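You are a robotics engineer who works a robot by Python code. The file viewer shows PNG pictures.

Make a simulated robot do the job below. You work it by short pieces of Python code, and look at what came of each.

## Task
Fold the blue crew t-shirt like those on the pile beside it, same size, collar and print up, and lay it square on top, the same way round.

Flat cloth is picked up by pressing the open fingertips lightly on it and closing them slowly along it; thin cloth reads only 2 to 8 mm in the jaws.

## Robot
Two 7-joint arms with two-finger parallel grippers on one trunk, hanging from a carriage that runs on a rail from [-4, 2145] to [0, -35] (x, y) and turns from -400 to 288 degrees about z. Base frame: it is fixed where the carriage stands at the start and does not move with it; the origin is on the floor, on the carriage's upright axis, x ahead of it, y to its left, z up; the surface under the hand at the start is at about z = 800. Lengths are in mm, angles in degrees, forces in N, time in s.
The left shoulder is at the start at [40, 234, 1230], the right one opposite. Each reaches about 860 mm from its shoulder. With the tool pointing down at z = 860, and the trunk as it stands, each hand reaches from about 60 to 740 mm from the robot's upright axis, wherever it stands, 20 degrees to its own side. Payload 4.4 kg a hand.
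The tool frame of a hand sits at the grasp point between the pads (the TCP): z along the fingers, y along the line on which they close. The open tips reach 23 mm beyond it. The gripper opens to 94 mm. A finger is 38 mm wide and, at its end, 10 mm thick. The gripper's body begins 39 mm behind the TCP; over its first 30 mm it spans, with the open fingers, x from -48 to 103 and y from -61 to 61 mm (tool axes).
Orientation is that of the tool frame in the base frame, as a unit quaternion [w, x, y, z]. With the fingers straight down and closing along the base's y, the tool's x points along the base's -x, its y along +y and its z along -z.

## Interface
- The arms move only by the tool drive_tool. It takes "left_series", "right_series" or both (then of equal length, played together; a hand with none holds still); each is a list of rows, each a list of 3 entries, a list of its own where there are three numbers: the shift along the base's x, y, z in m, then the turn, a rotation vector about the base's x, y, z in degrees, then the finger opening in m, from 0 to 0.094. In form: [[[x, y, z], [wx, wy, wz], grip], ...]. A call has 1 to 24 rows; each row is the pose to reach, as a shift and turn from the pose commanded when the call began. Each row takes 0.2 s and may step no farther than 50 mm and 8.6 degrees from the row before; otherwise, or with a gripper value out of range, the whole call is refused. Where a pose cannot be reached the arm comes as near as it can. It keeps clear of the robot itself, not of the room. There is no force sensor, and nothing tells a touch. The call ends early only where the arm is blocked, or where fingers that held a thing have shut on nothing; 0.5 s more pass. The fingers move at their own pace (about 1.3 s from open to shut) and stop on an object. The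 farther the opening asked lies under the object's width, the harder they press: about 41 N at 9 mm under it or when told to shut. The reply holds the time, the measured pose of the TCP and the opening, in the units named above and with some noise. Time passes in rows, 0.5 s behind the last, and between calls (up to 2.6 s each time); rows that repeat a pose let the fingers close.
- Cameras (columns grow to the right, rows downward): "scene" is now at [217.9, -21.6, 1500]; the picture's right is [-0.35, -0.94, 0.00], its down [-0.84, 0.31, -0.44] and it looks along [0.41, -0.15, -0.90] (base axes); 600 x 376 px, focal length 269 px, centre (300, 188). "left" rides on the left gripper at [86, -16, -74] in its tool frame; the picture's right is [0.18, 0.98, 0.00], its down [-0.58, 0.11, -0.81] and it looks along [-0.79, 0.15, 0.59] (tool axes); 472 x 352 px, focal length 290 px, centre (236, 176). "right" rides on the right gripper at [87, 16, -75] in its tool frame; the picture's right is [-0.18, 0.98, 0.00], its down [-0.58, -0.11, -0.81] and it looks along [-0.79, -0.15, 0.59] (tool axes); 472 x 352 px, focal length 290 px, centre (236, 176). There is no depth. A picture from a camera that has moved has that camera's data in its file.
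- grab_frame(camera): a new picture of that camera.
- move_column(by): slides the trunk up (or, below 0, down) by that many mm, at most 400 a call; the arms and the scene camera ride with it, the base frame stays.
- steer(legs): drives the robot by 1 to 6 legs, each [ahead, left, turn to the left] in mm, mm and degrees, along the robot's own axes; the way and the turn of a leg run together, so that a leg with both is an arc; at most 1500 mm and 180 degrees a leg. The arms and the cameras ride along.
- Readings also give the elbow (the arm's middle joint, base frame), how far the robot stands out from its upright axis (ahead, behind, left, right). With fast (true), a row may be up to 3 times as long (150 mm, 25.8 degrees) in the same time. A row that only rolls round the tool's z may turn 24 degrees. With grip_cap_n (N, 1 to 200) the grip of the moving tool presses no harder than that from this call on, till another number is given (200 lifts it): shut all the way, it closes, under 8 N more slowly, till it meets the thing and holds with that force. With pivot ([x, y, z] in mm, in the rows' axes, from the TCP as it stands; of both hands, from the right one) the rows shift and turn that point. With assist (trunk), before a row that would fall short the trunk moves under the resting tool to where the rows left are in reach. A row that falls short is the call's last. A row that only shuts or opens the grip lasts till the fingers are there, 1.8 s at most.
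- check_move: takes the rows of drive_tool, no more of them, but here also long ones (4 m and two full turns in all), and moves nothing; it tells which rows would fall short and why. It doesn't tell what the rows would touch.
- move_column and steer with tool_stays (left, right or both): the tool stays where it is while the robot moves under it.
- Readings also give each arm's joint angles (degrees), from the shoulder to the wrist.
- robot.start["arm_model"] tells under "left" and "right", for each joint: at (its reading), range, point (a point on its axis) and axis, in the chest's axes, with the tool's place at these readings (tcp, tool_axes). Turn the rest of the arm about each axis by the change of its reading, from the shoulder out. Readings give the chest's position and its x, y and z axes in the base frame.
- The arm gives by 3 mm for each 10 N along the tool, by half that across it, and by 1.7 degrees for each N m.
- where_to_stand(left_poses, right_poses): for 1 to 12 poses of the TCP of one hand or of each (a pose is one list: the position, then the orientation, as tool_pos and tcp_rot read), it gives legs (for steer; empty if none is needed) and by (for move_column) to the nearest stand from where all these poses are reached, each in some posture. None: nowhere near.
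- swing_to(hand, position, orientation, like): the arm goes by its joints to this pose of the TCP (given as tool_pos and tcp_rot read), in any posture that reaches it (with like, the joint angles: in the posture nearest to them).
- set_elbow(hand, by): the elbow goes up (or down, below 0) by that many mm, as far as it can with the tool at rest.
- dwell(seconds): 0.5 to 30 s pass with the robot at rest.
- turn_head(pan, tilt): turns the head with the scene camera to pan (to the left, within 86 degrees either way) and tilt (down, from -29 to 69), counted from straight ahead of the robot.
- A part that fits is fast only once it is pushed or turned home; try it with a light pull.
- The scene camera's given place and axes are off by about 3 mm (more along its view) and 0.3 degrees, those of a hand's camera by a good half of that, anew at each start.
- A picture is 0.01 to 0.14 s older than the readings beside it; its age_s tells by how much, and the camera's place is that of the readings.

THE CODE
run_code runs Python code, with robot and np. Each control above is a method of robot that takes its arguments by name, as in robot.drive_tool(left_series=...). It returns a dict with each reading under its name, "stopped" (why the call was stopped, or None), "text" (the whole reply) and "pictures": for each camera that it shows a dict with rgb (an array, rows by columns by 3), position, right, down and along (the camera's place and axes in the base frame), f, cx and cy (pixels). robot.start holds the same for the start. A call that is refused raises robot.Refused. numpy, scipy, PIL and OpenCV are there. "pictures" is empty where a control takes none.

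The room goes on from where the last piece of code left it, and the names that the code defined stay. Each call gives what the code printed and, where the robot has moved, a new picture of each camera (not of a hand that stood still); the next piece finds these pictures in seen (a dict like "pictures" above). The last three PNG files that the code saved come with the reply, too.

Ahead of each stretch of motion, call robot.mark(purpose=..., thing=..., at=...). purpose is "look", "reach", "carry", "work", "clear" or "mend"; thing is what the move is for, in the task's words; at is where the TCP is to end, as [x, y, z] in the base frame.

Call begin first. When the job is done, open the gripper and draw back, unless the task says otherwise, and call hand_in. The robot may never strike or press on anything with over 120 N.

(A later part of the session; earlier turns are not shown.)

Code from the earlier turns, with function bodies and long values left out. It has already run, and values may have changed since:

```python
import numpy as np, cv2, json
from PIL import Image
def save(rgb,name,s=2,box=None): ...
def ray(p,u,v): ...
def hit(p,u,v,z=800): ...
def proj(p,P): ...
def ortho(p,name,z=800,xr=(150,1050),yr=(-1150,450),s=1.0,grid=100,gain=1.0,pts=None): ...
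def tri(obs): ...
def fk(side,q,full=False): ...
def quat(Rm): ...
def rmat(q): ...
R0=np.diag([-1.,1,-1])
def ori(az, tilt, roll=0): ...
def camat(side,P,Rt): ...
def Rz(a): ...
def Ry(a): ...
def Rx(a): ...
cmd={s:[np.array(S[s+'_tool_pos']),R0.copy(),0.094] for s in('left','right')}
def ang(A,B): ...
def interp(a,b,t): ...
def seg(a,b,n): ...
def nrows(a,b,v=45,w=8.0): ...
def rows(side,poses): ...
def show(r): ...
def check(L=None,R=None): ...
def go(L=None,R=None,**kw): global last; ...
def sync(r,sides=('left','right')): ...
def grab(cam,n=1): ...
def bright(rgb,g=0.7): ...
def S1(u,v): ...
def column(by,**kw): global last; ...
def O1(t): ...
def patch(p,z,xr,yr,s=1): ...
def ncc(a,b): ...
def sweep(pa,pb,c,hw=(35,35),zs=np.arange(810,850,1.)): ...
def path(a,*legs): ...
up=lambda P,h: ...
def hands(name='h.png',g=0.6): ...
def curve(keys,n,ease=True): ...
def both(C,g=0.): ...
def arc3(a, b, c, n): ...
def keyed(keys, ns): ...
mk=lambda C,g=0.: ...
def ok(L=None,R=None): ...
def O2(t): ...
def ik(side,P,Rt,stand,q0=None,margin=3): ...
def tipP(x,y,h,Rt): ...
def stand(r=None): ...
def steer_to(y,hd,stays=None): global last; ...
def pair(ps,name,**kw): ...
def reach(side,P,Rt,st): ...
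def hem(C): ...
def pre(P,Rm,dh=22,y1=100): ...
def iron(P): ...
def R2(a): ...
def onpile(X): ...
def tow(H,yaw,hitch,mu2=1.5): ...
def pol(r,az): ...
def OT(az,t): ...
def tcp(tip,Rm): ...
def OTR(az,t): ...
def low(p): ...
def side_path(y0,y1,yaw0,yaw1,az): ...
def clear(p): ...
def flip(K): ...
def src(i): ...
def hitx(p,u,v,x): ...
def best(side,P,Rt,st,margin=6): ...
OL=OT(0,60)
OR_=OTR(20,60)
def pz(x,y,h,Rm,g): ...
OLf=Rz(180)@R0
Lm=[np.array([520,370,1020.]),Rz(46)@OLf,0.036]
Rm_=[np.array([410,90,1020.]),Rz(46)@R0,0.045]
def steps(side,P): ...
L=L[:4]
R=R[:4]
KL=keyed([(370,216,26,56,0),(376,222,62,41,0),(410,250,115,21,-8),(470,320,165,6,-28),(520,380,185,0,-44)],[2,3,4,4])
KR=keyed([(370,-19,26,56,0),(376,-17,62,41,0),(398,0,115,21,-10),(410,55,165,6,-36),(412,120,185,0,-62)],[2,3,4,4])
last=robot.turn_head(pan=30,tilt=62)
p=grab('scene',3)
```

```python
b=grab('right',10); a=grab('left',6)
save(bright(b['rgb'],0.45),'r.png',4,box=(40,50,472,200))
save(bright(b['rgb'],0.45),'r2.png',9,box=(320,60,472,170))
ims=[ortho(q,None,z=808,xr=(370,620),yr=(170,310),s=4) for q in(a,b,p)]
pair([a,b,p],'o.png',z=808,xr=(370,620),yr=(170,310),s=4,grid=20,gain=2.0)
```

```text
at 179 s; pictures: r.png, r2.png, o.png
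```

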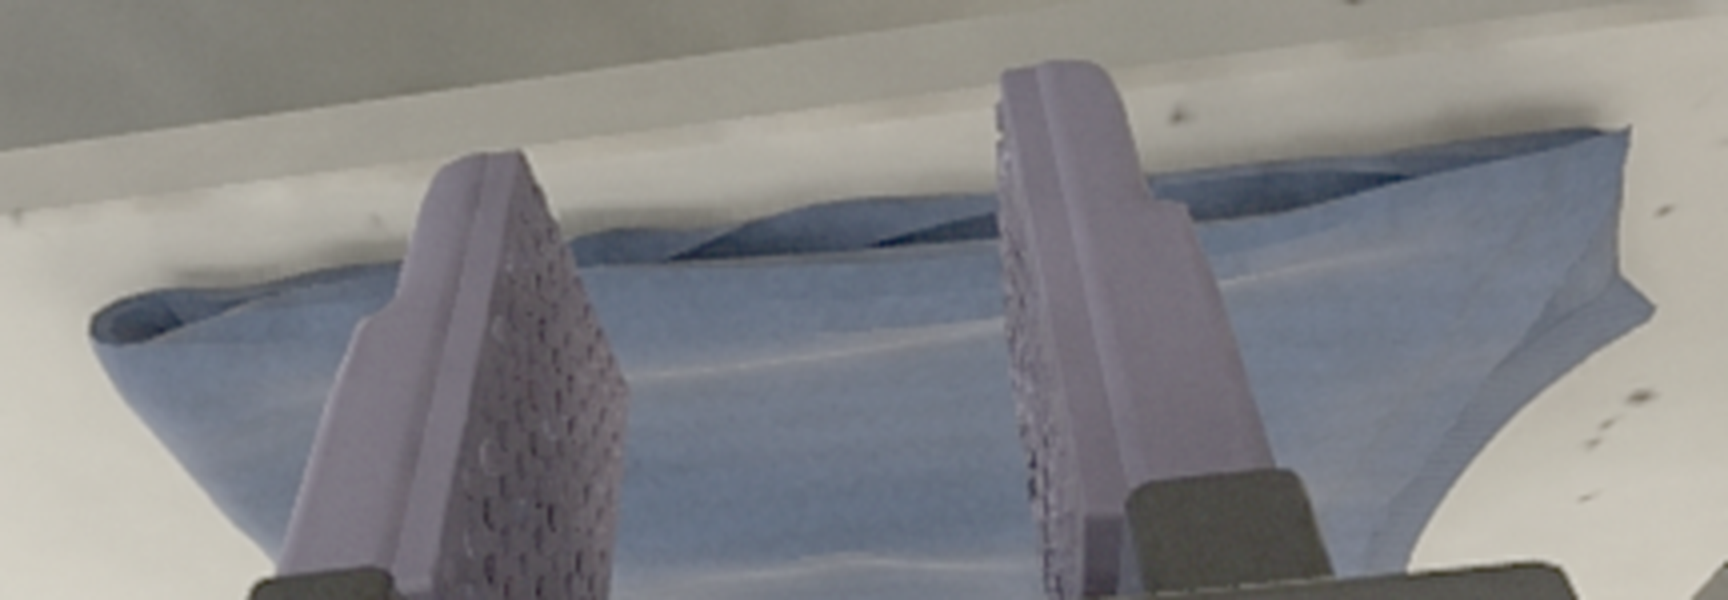

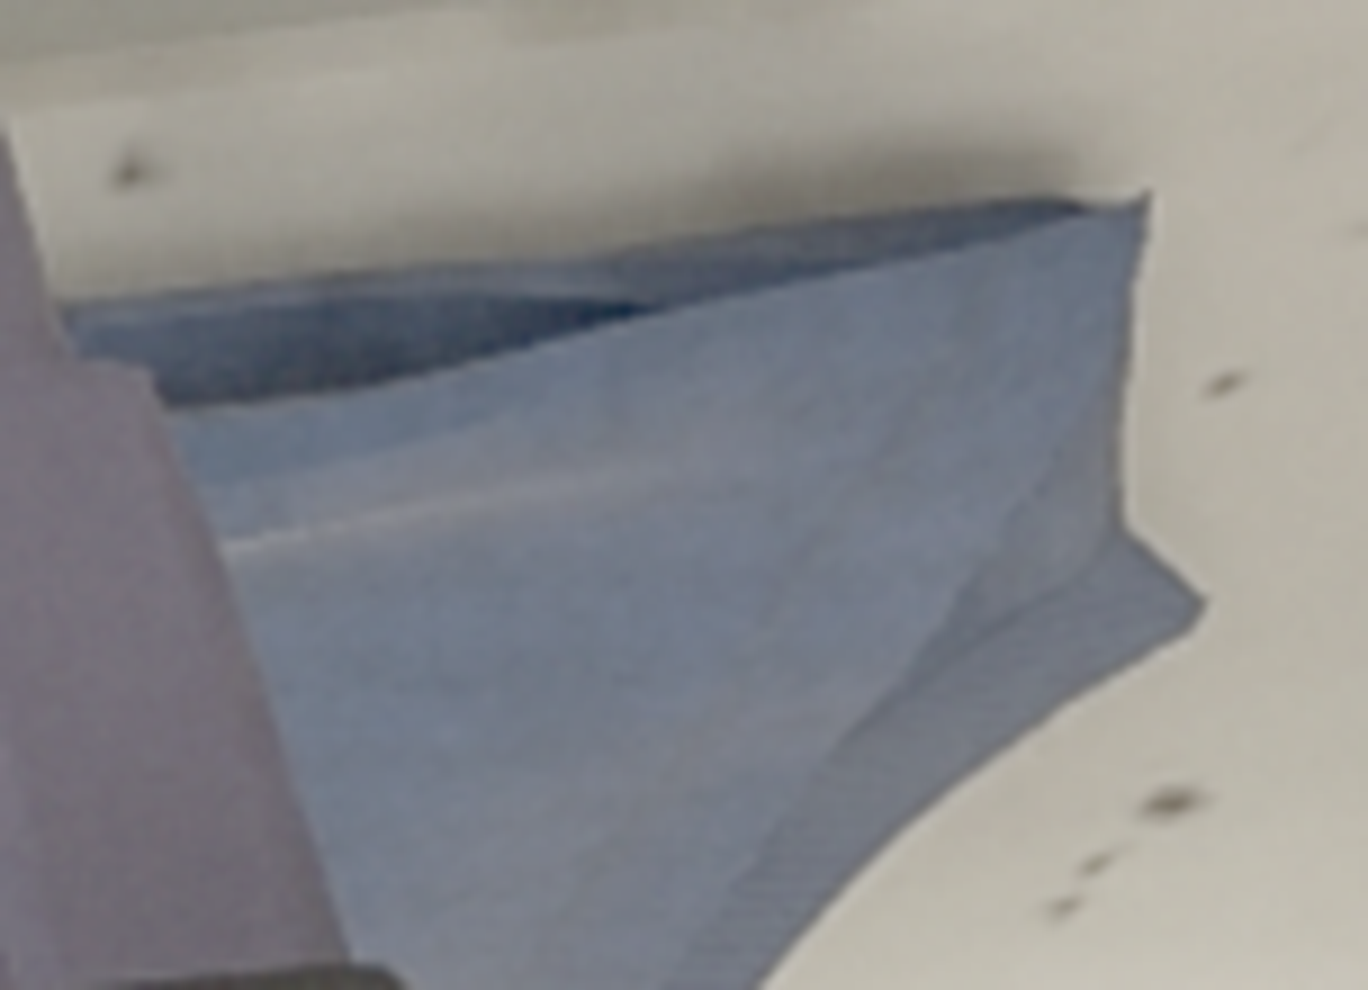

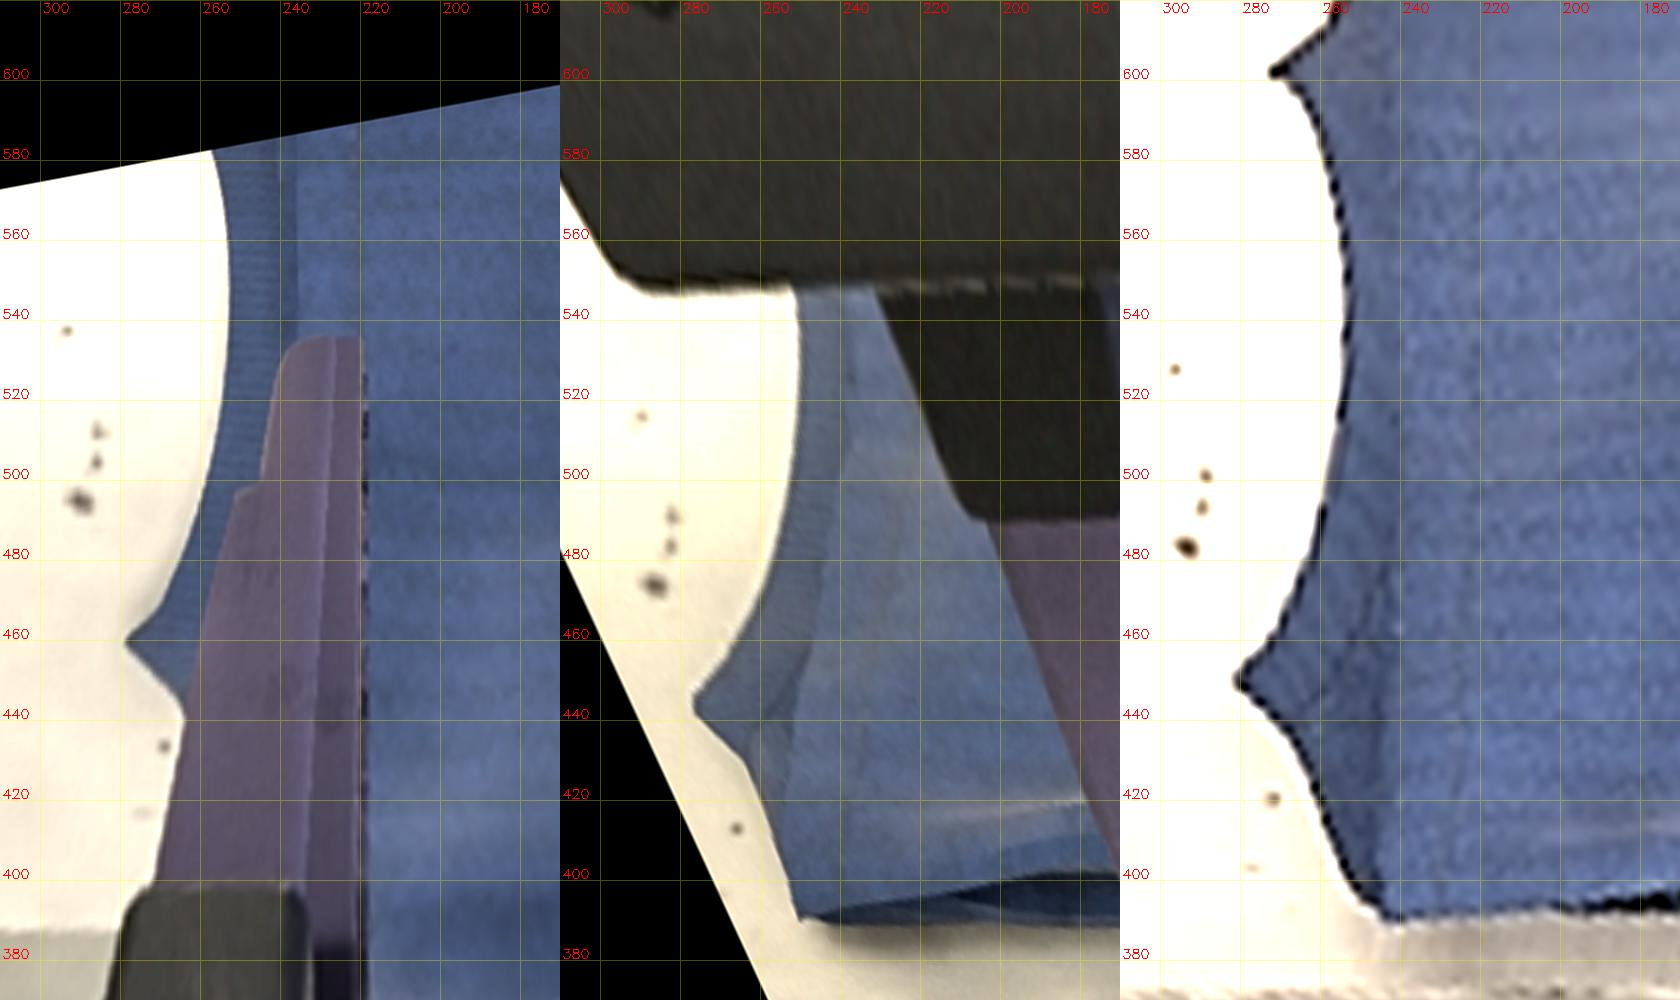

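```python
OLf=Rz(180)@R0
OL=Rx(-3)@OLf; OR_=O2(-3)
GL=np.array([741,221,824.3]); GR=np.array([462,227,831.])
La=[up(GL,26),OL,0.040]; Ra=[up(GR,26),OR_,0.046]
L=arc3(cmd['left'],[720,220,915],La,7); R=arc3(cmd['right'],[445,210,920],Ra,7)
for q in L: q[2]=0.040
for q in R: q[2]=0.046
print(steps('left',L),steps('right',R)); ok(L,R)
robot.mark(purpose='mend',thing='blue crew t-shirt',at=[float(v) for v in GR])
go(L,R); a,b=hands()
pair([a,b],'o.png',z=806,xr=(390,800),yr=(150,310),s=3,grid=20,gain=2.0)
```

```text
(np.float64(37.1), np.float64(0.4)) (np.float64(45.0), np.float64(0.5))
every row is in reach
left [740.3, 221.7, 849.3] err [-0.7  0.7 -1. ] rot err 0.4 grip 40.3 q [82.6, 52.4, -88.5, 70.3, 88.4, -81.9, -116.5] elb [570.0, 506.0, 1045.0]
right [460.9, 227.3, 855.8] err [-1.1  0.3 -1.2] rot err 0.2 grip 45.4 q [81.6, -19.5, -90.7, 70.4, 79.7, -91.3, 44.0] elb [205.0, 31.0, 1026.0]
t 180.8 stopped None base [-2.5, 357.8, -46.0] chest [-1.0, 359.3, 1076.2]
at 181 s; pictures: scene, right, left, h.png, o.png
```

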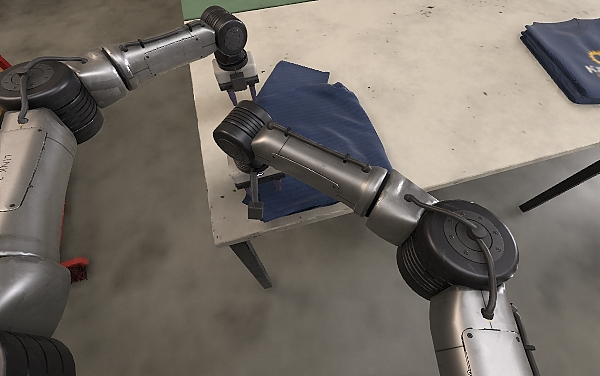

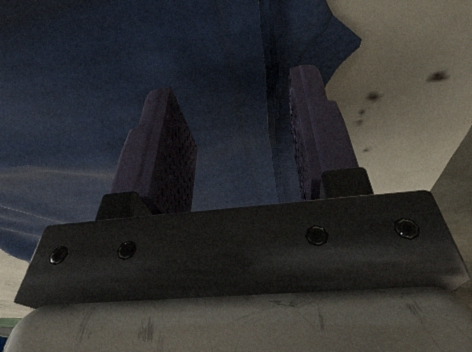

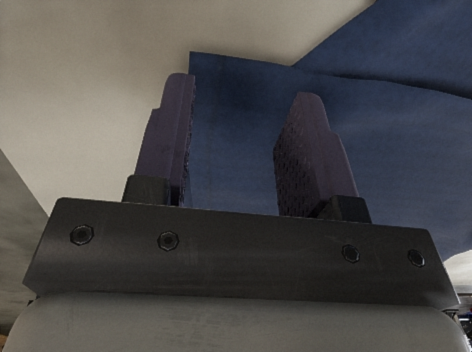

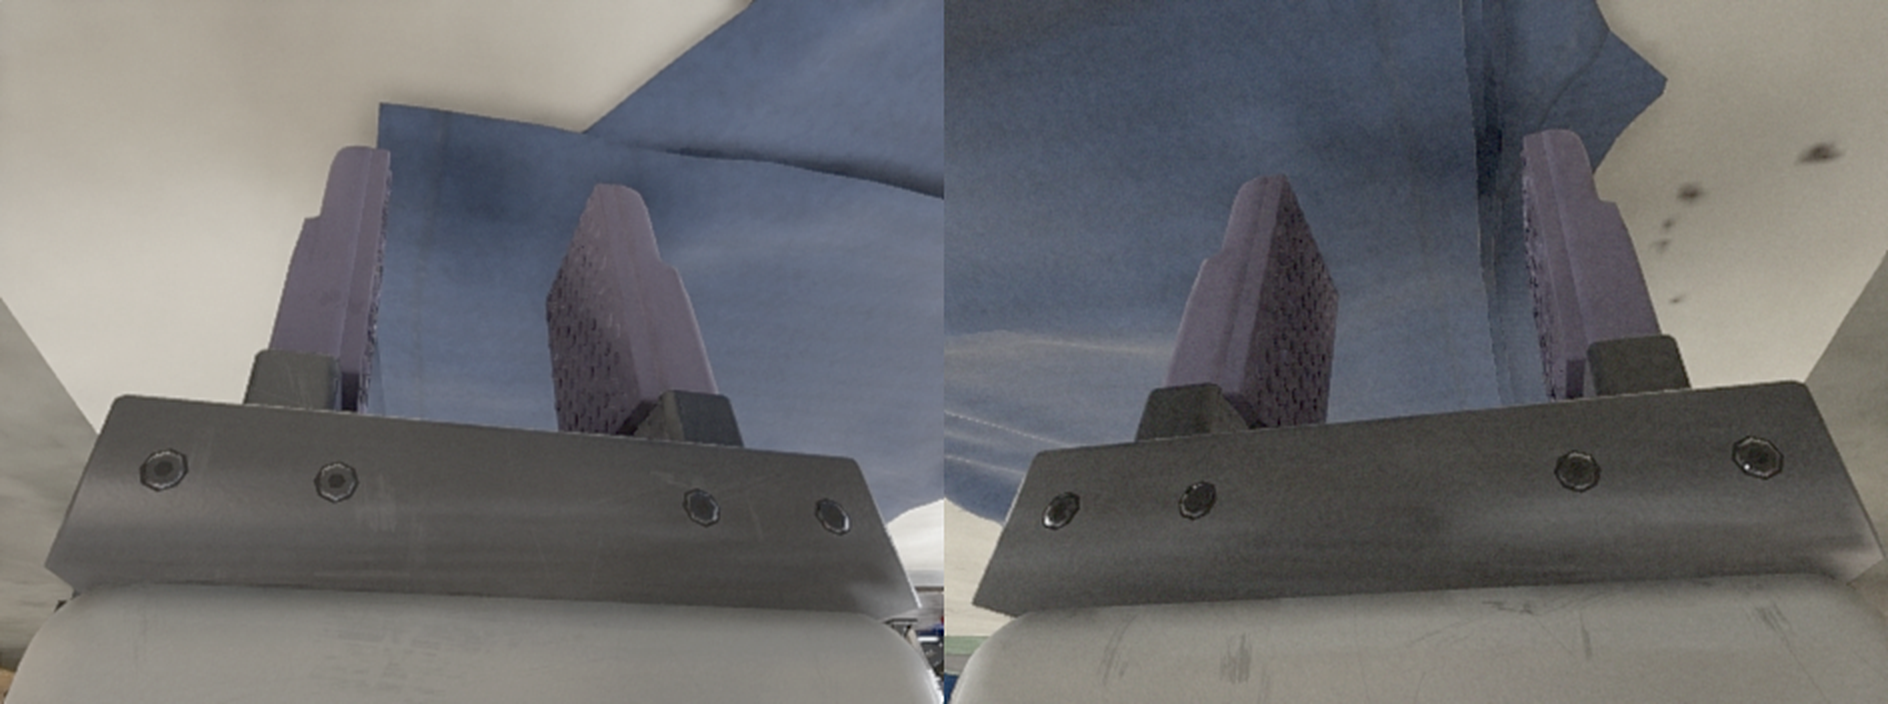

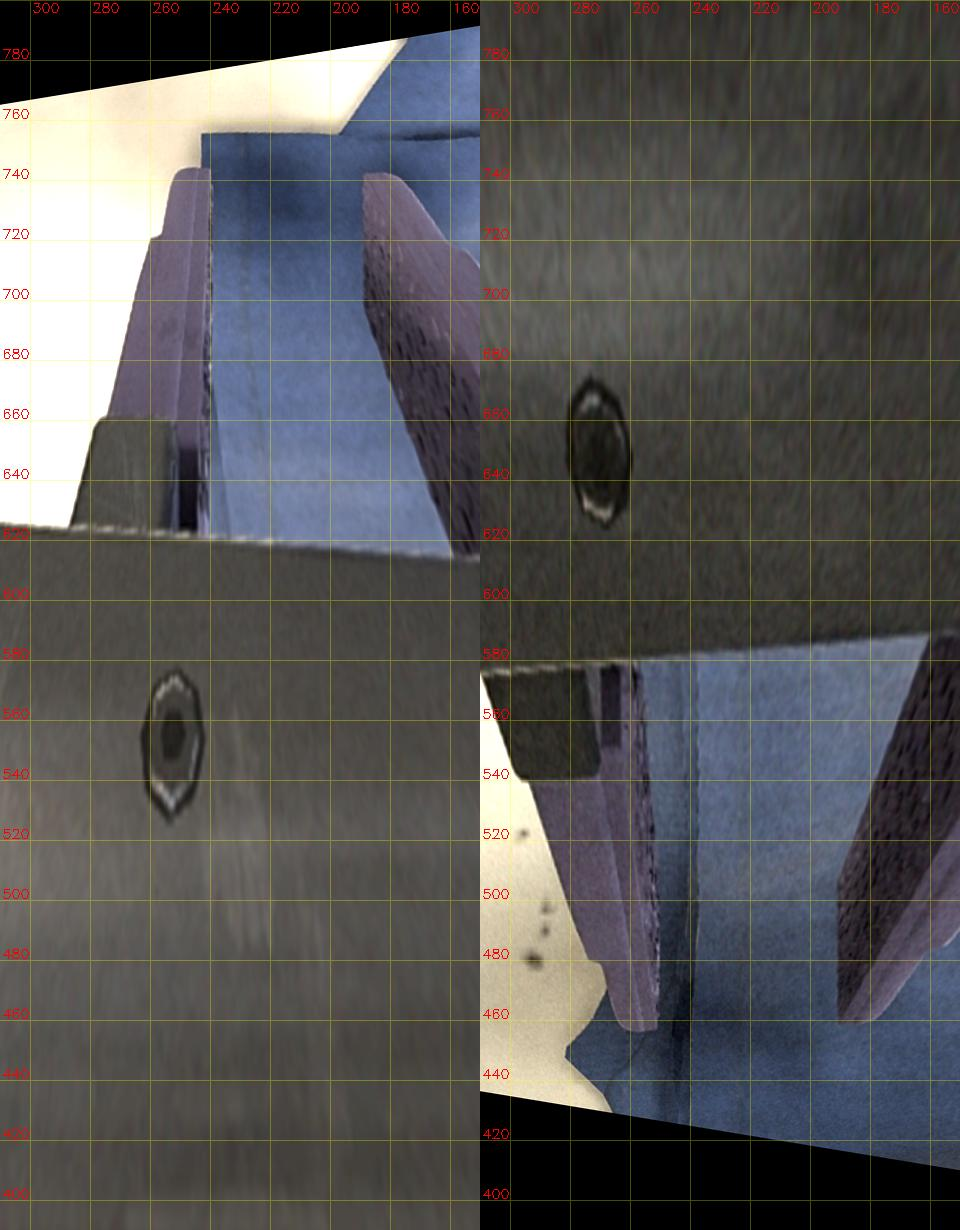

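```python
OL=Rx(-4)@OLf; OR_=O2(-3)
GL=np.array([745,222,825.]); GR=np.array([463,227.5,831.5])
L=path(cmd['left'],([up(GL,7),OL,0.037],2),([GL,OL,0.037],2)); R=path(cmd['right'],([up(GR,7),OR_,0.046],2),([GR,OR_,0.046],2))
for q in L: q[2]=0.037
gl=[0.031,0.025,0.019,0.013,0.0,0.0]; dl=[0,3,6,9,12,14]
gr=[0.038,0.030,0.022,0.014,0.0,0.0]; dr=[0,4,8,12,16,18]
L+=[[GL+[0,-d,0.07*d],OL,g] for g,d in zip(gl,dl)]; R+=[[GR+[0,-d,0.05*d],OR_,g] for g,d in zip(gr,dr)]
ok(L,R)
robot.mark(purpose='mend',thing='blue crew t-shirt',at=[float(v) for v in GR])
go(L,R); a,b=hands()
```

```text
every row is in reach
left [744.4, 208.7, 826.6] err [-0.6  0.7  0.6] rot err 0.4 grip 3.8 q [80.1, 49.9, -87.8, 66.5, 88.1, -79.4, -117.5] elb [569.0, 491.1, 1032.0]
right [462.3, 210.5, 832.8] err [-0.7  1.   0.4] rot err 0.2 grip 8.0 q [79.6, -17.9, -92.0, 69.8, 78.0, -89.8, 42.1] elb [200.0, 24.0, 1012.0]
t 183.8 stopped None base [-2.5, 357.8, -46.0] chest [-0.3, 359.3, 1076.2]
at 184 s; pictures: scene, right, left, h.png
```

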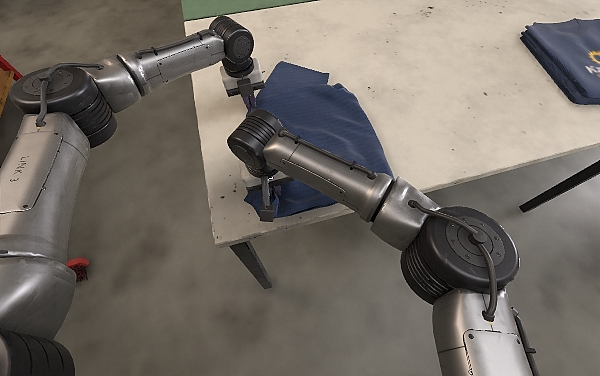

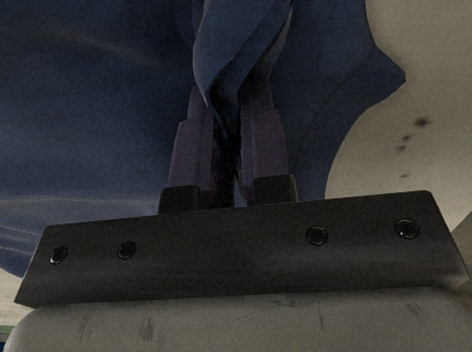

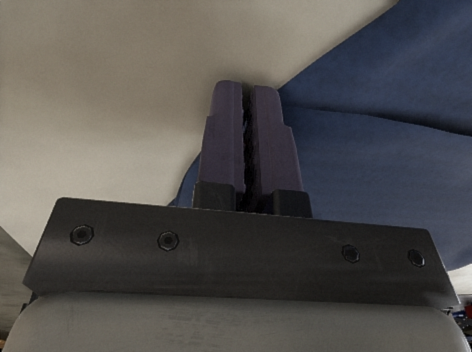

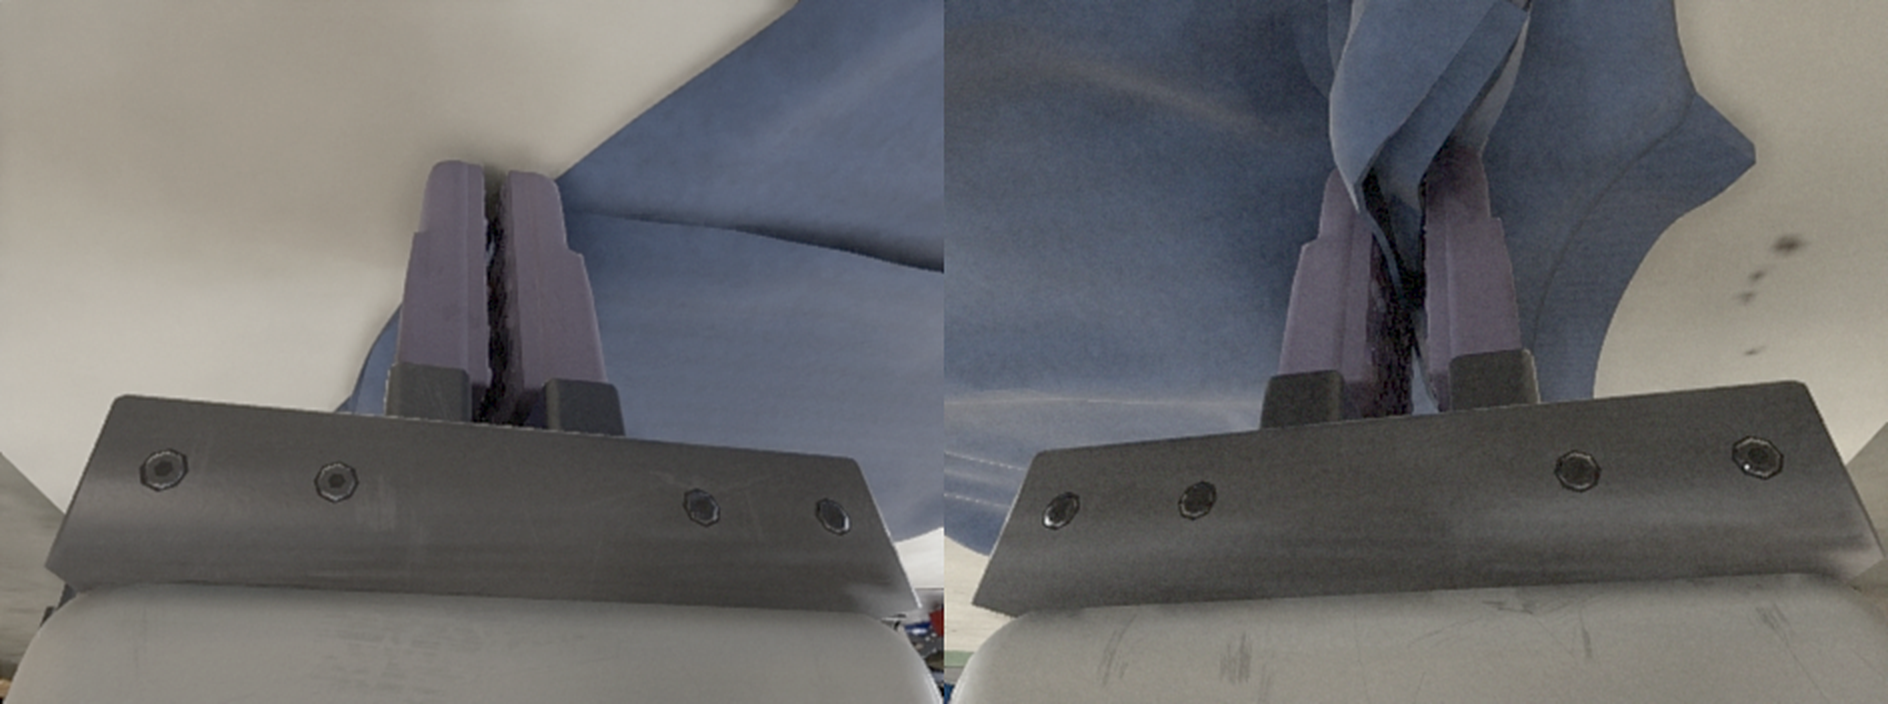

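```python
def hem2(C):
    # columns: y, h, t, lean of left, xL, xR
    L=[];R=[]
    for y,h,t,ln,xl,xr in C:
        A=Ry(-ln)@Rx(t)@OLf; B=O2(t)
        L.append([tipP(xl,y,h,A),A,0.]); R.append([tipP(xr,y,h+4,B),B,0.])
    return L,R
C=keyed([(208,2,-3,0,745,463),(200,35,-5,1,745,463),(178,100,-8,4,744,463),(140,165,-10,9,743,464)],[2,2,2])
L,R=hem2(C); ok(L,R)
robot.mark(purpose='mend',thing='blue crew t-shirt',at=[463,-370,840])
go(L,R); a,b=hands(); p=grab('scene',3); save(bright(p['rgb'],0.55),'s.png',5,box=(170,0,450,250))
```

```text
every row is in reach
left [738.2, 143.0, 988.9] err [-1.3 -1.  -0.5] rot err 0.4 grip 3.8 q [94.0, 45.4, -84.9, 68.3, 85.0, -86.2, -111.8] elb [569.0, 460.0, 1099.0]
right [463.2, 142.7, 992.0] err [-0.8 -1.3 -1.7] rot err 0.4 grip 7.0 q [97.7, -13.5, -86.9, 70.2, 88.6, -100.1, 36.9] elb [189.0, -5.0, 1126.0]
t 186.6 stopped None base [-2.5, 357.8, -46.0] chest [-0.8, 359.1, 1076.7]
at 187 s; pictures: scene, right, left, h.png, s.png
```

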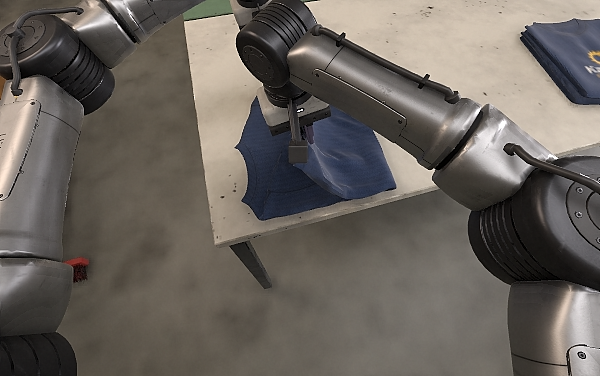

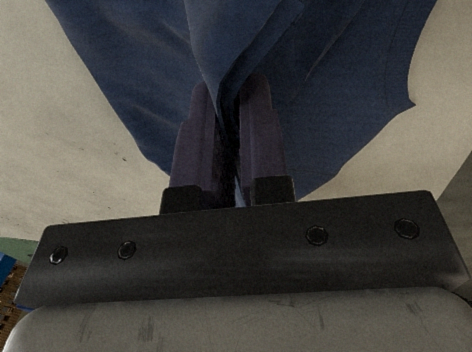

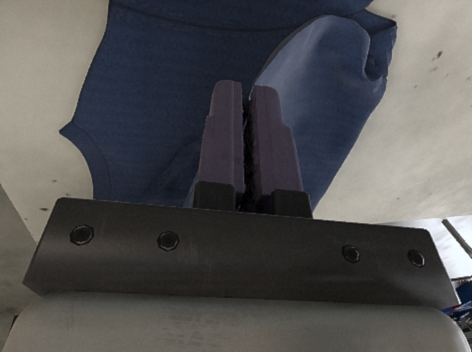

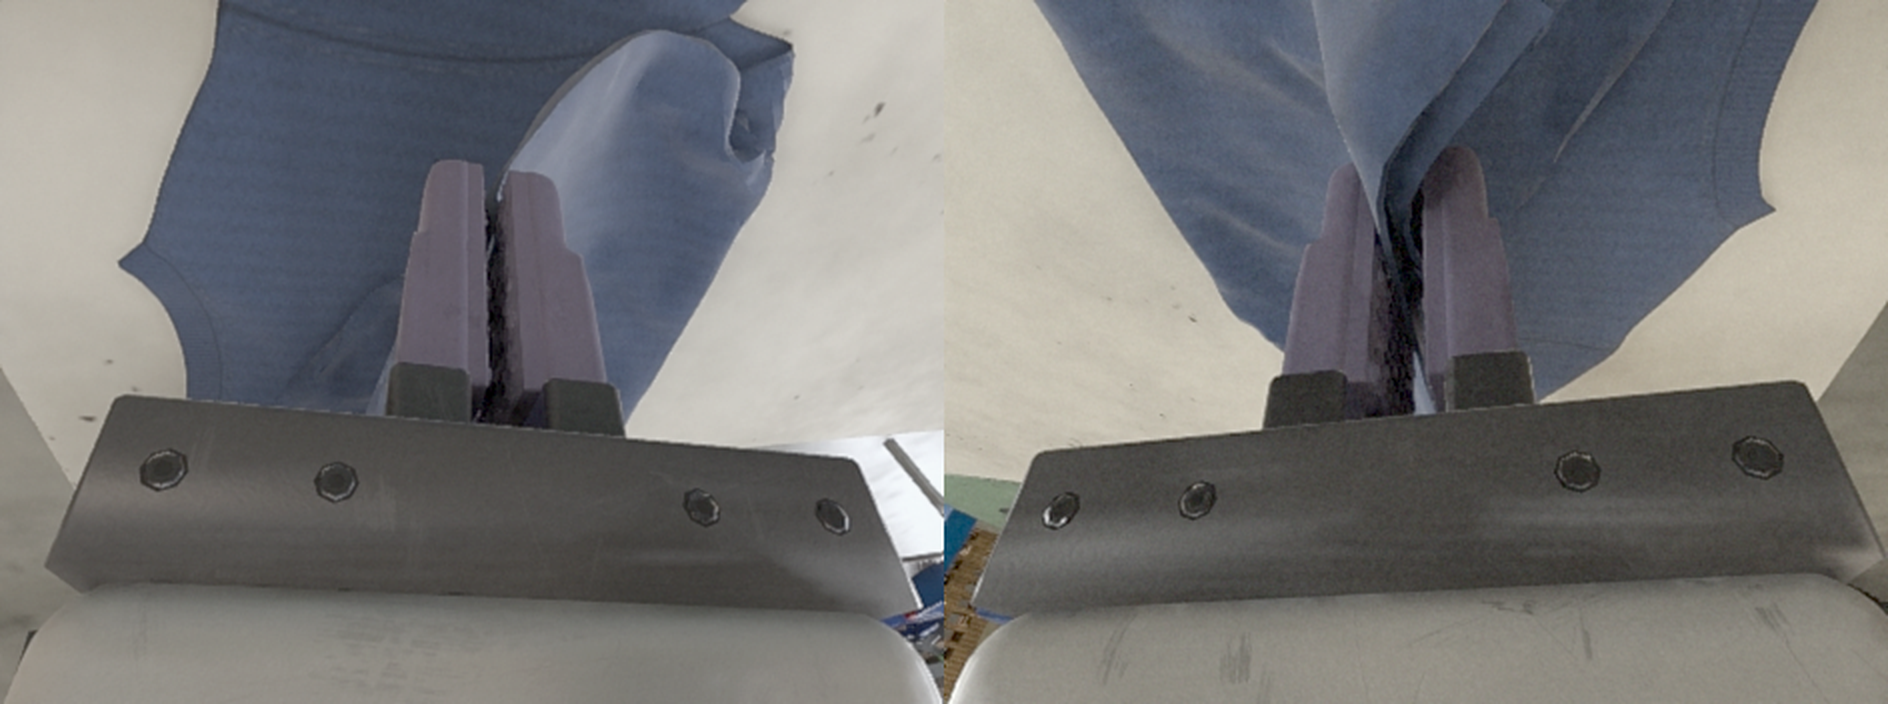

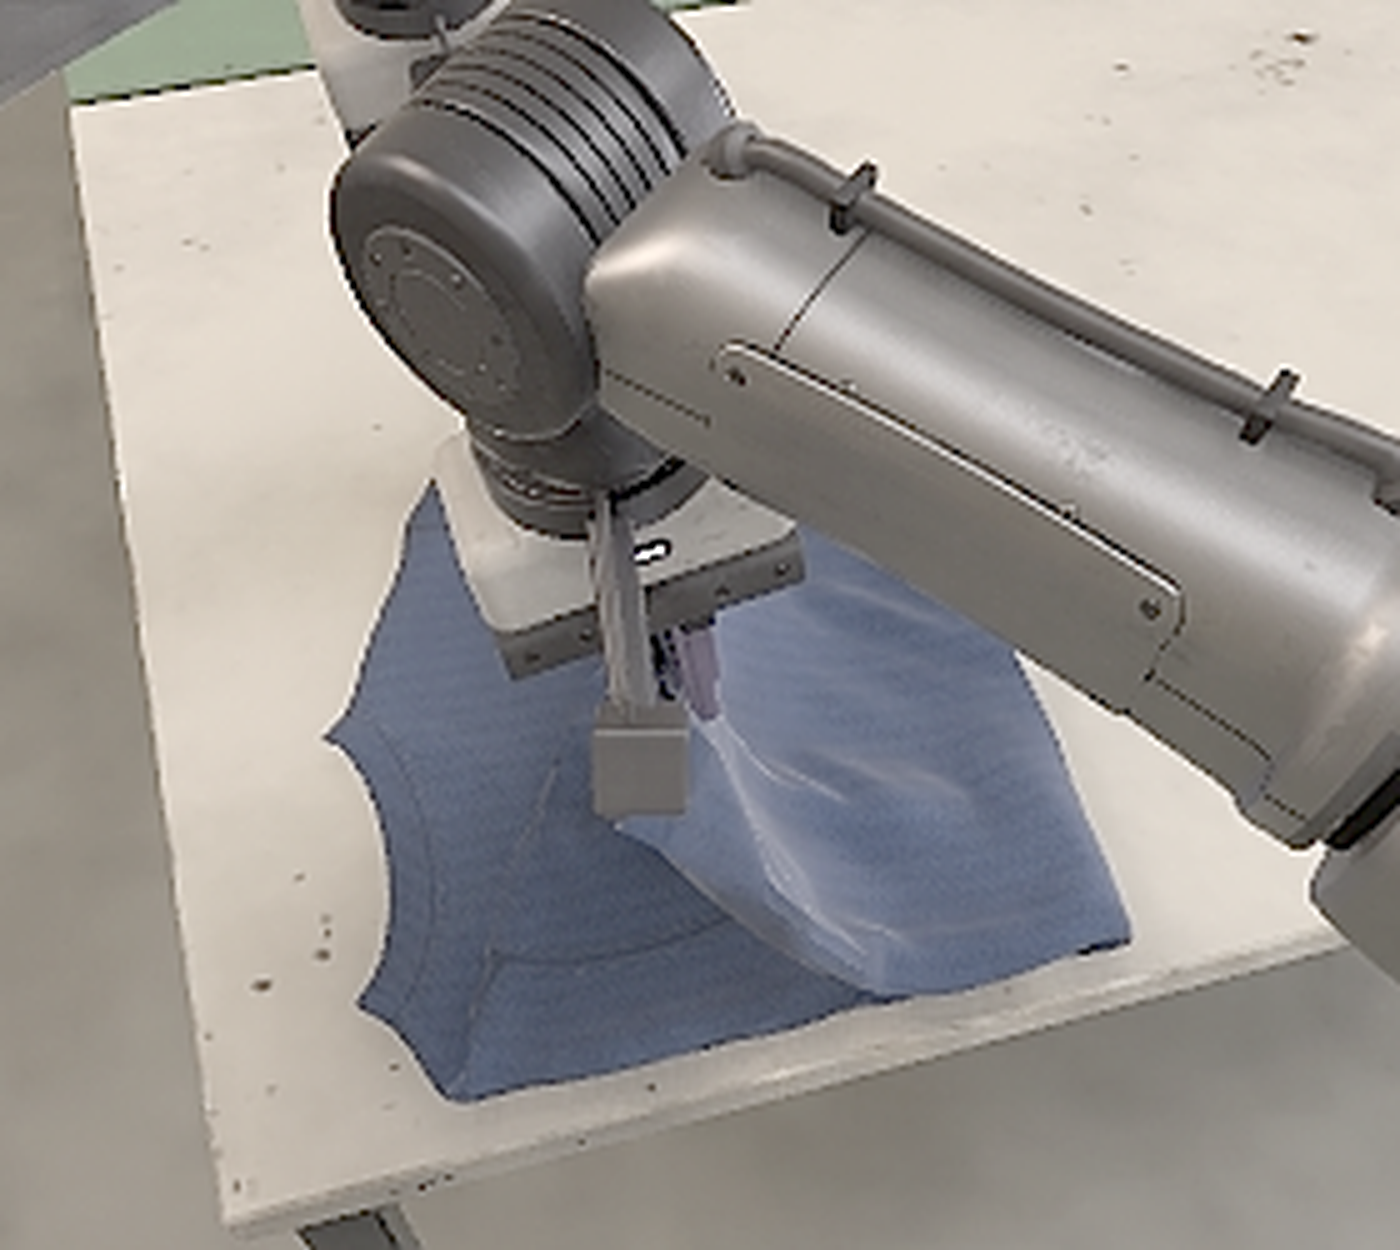

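```python
C=keyed([(140,165,-10,9,743,464),(105,220,-9,14,742,463),(62,258,-7,19,742,461)],[2,2])
L,R=hem2(C); ok(L,R)
go(L,R)
steer_to(110,-46)
steer_to(-35,-52,'both'); sync(last)
a,b=hands(); p=grab('scene',3); save(bright(p['rgb'],0.55),'s.png',3)
C=keyed([(-188,258,-7,19,742,461),(-262,222,-4,21,746,460),(-325,145,0,22,750,459),(-368,62,4,22,752,458),(-384,14,6,22,753,458)],[2,3,3,2])
L,R=hem2(C); check(L,R)
```

```text
every row is in reach
left [733.1, 65.5, 1080.8] err [-1.5  0.7 -0.8] rot err 0.2 grip 3.8 q [102.4, 30.2, -86.4, 53.2, 77.5, -90.8, -113.7] elb [542.0, 368.0, 1151.0]
right [460.4, 65.0, 1085.6] err [-0.6  0.2 -1.2] rot err 0.3 grip 7.0 q [106.2, -7.6, -84.3, 62.5, 96.2, -103.6, 24.8] elb [161.0, -29.1, 1181.0]
t 188.0 stopped None base [-2.5, 357.9, -46.0] chest [-0.9, 360.1, 1075.8]
left [733.9, -184.6, 1080.5] err [-1.1  1.  -1.1] rot err 0.2 grip 3.8 q [102.3, 30.3, -86.2, 53.3, 77.7, -90.7, -113.6] elb [542.0, 119.0, 1150.0]
right [461.1, -185.8, 1085.2] err [-0.3 -0.3 -1.6] rot err 0.3 grip 7.0 q [106.1, -7.6, -84.3, 62.5, 96.2, -103.6, 24.7] elb [162.0, -279.0, 1181.0]
t 190.4 stopped None base [-3.4, 110.0, -45.8] chest [-0.4, 109.9, 1075.8]
stand [-4.0000e-01  1.0990e+02 -4.5900e+01  1.0758e+03]
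left [733.4, -185.4, 1080.4] err [-0.5 -0.8 -0.1] rot err 0.2 grip 3.8 q [103.8, 55.8, -85.3, 80.3, 78.9, -95.1, -108.3] elb [577.0, 128.0, 1134.0]
right [460.5, -186.1, 1084.9] err [-0.6 -0.3 -0.3] rot err 0.3 grip 7.0 q [108.2, -22.2, -81.8, 59.3, 97.9, -103.5, 32.0] elb [178.0, -316.0, 1185.0]
t 193.5 stopped None base [1.0, -2.5, -50.3] chest [-0.4, 0.0, 1075.5]
stand [-4.0000e-01  0.0000e+00 -5.0400e+01  1.0755e+03]
left hand would fall short: row 10 (row 10: the arm is stretched; short by 23.0 mm and 1.0 degrees; no clear posture reaches the last pose from here; it does with the tool turned by [-19.0, -21.0, -10.0] degrees about the base axes; with assist the robot looks for a place from which the rows are in reach)
at 194 s; pictures: scene, right, left, h.png, s.png
```

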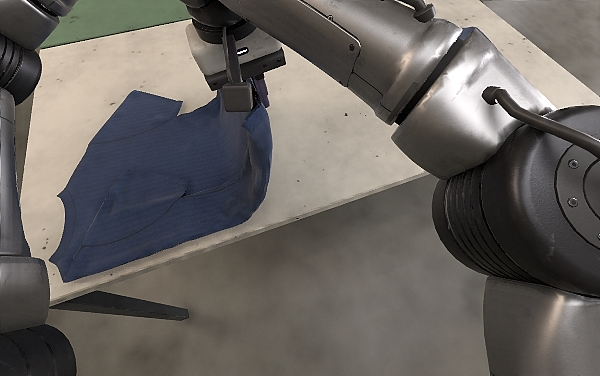

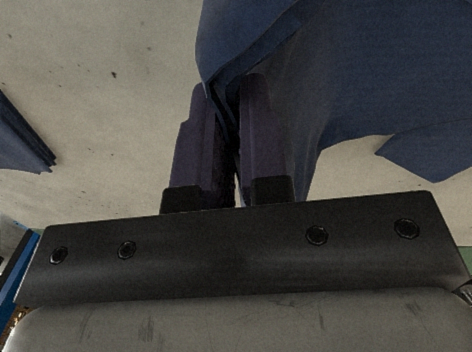

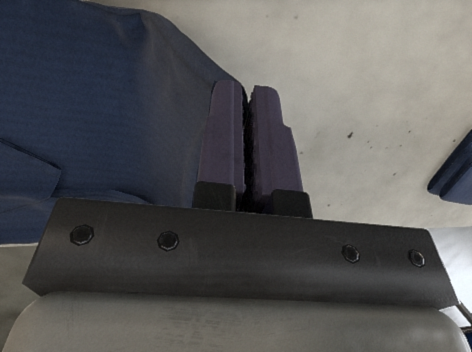

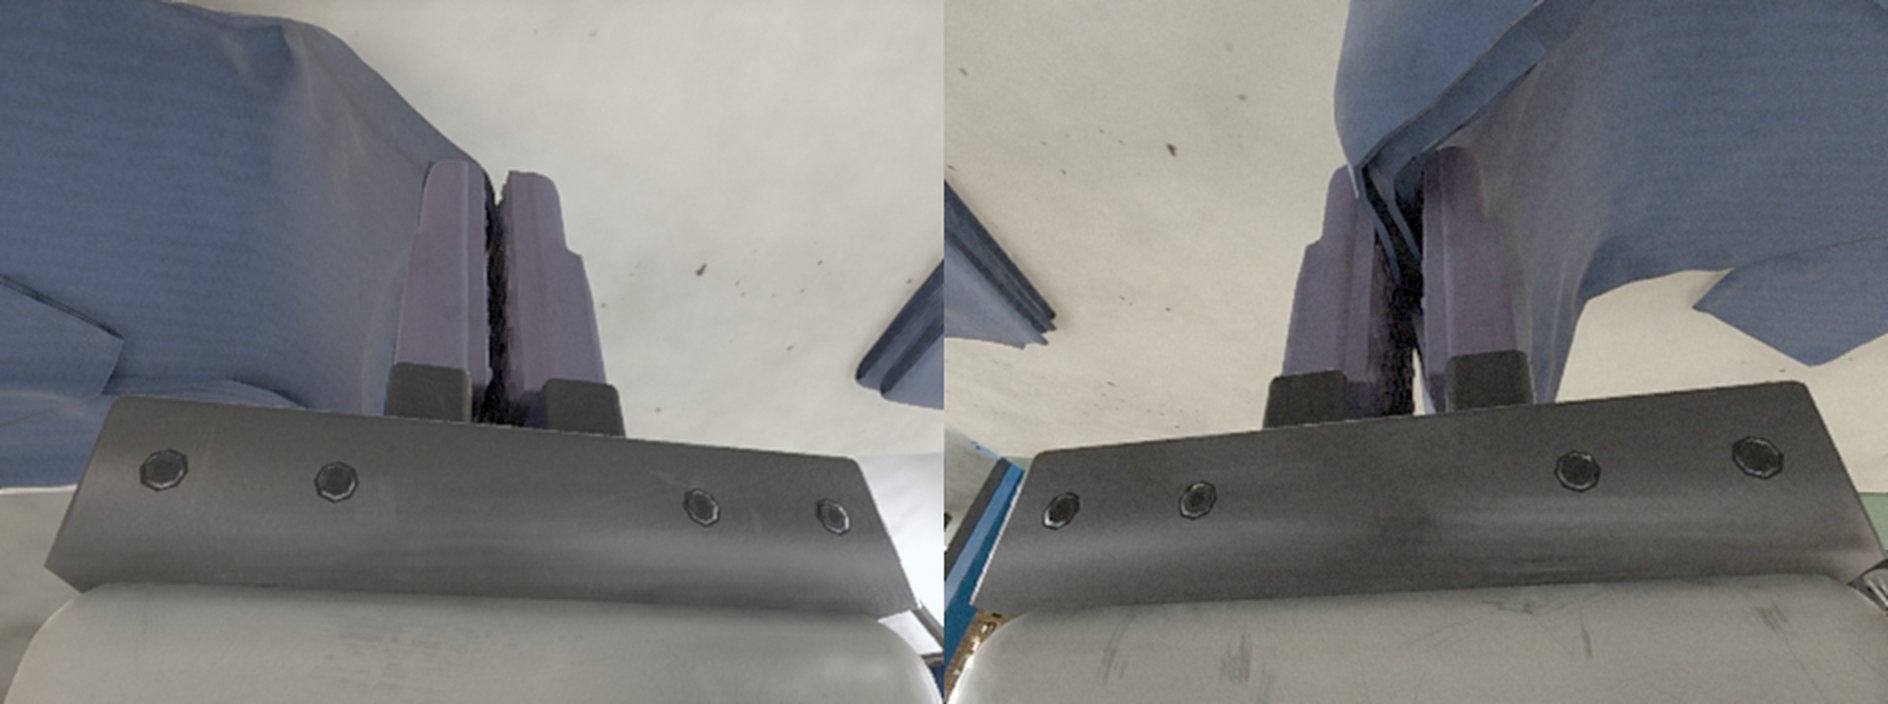

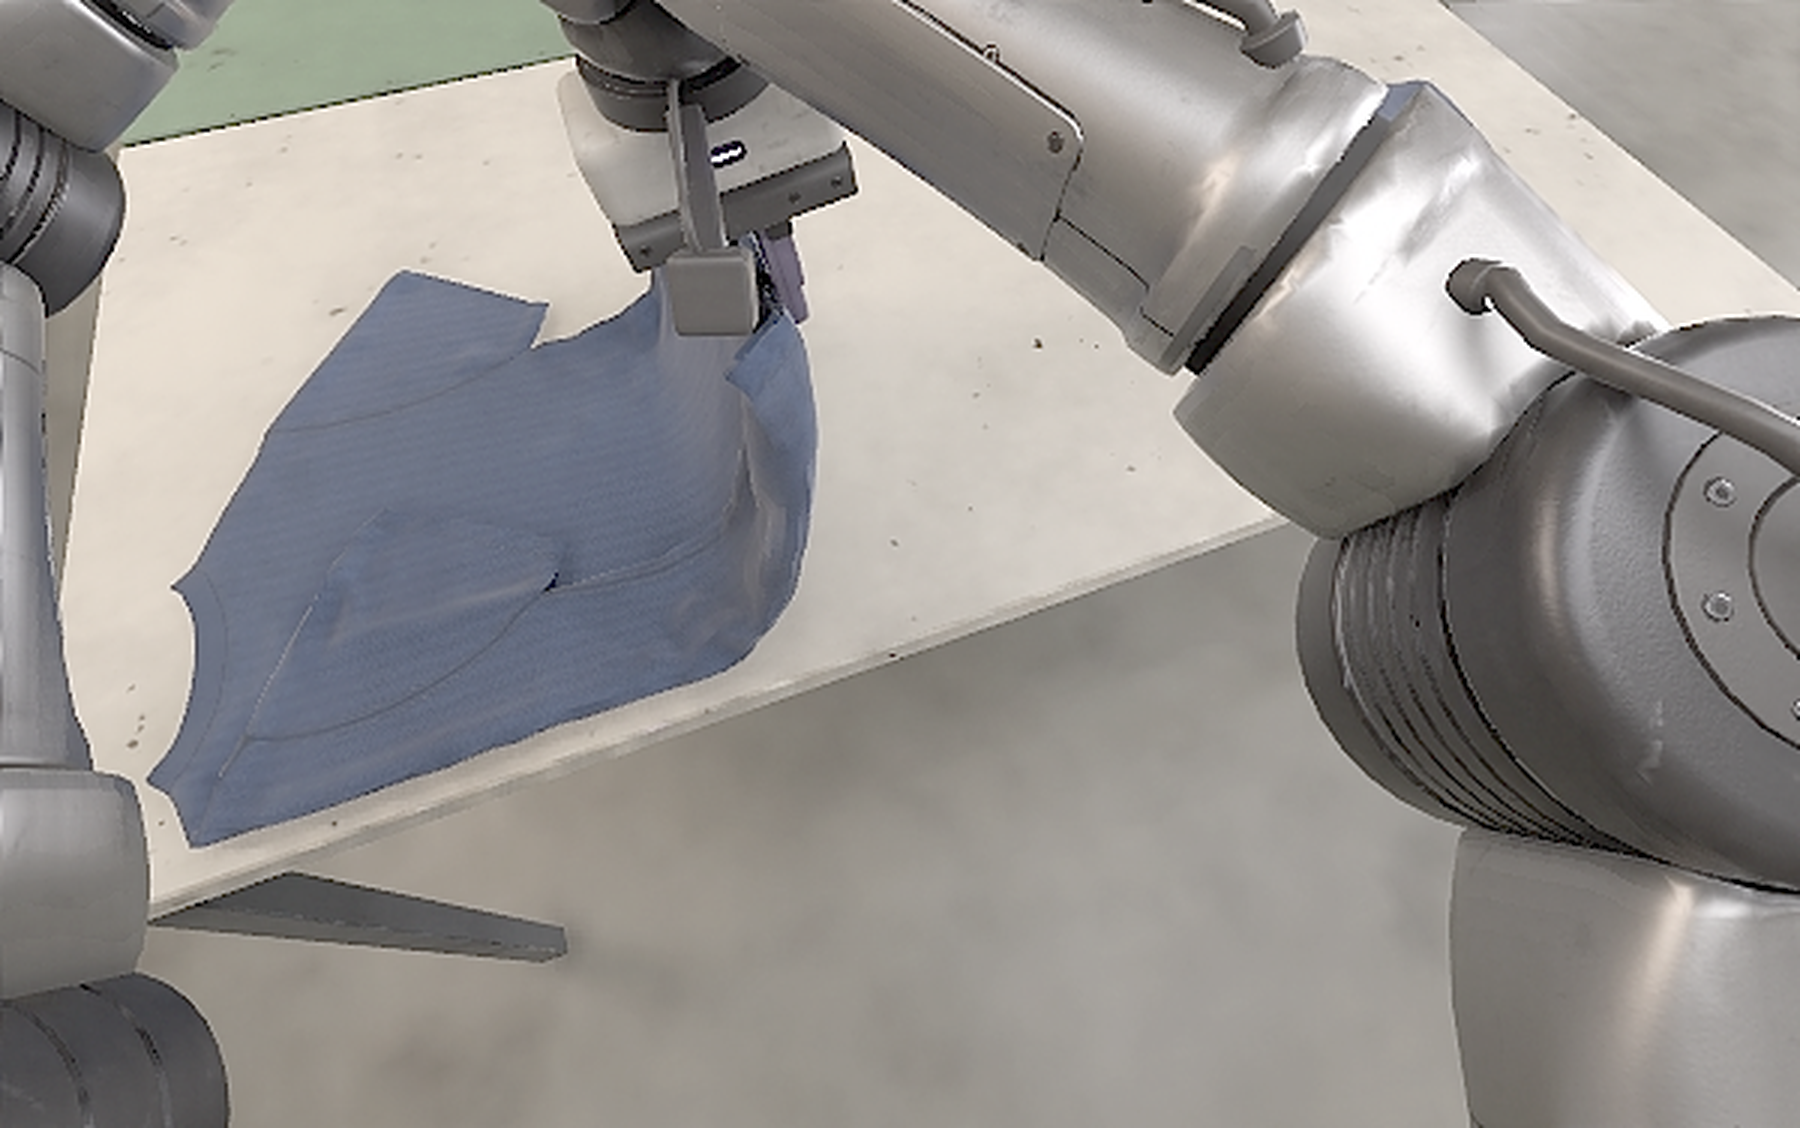

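```python
p=grab('scene',6); ortho(p,'o.png',z=804,xr=(340,920),yr=(-300,330),s=2.2,grid=50,gain=1.6);
Image.fromarray(bright(np.array(Image.open('o.png')),0.7)).save('o.png')
for y,ln,t in[(-395,22,0),(-395,28,0),(-400,30,-5),(-400,35,0)]:
    A=Ry(-ln)@Rx(t)@OLf
    for hd in(-51,-53):
        e,q=ik('left',tipP(745,y,14,A),A,(-35,hd,1075),None,3); e2,q2=ik('right',tipP(455,y,16,O2(10)),O2(10),(-35,hd,1075),None,3); print(y,ln,t,hd,round(e,1),np.round(q),round(e2,1),np.round(q2))
```

```text
-395 22 0 -51 0.0 [  83.   26.  -93.   43.   69.  -75. -107.] 0.0 [ 82.  -6. -89.  54.  92. -85.   9.]
-395 22 0 -53 0.0 [  83.   30.  -93.   48.   68.  -75. -105.] 0.0 [ 82. -10. -89.  51.  93. -85.   7.]
-395 28 0 -51 0.0 [  84.   27.  -95.   49.   63.  -74. -100.] 0.0 [ 82.  -6. -89.  54.  92. -85.   9.]
-395 28 0 -53 0.0 [ 84.  31. -95.  53.  63. -74. -99.] 0.0 [ 82. -10. -89.  51.  93. -85.   7.]
-400 30 -5 -51 0.0 [ 83.  30. -94.  54.  60. -69. -98.] 0.0 [ 82.  -6. -89.  53.  93. -85.   8.]
-400 30 -5 -53 0.0 [ 83.  34. -94.  58.  60. -70. -96.] 0.0 [ 82. -10. -89.  50.  93. -85.   6.]
-400 35 0 -51 0.0 [ 84.  27. -97.  53.  56. -73. -94.] 0.0 [ 82.  -6. -89.  53.  93. -85.   8.]
-400 35 0 -53 0.0 [ 84.  31. -97.  56.  55. -74. -93.] 0.0 [ 82. -10. -89.  50.  93. -85.   6.]
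at 194 s; pictures: o.png
```

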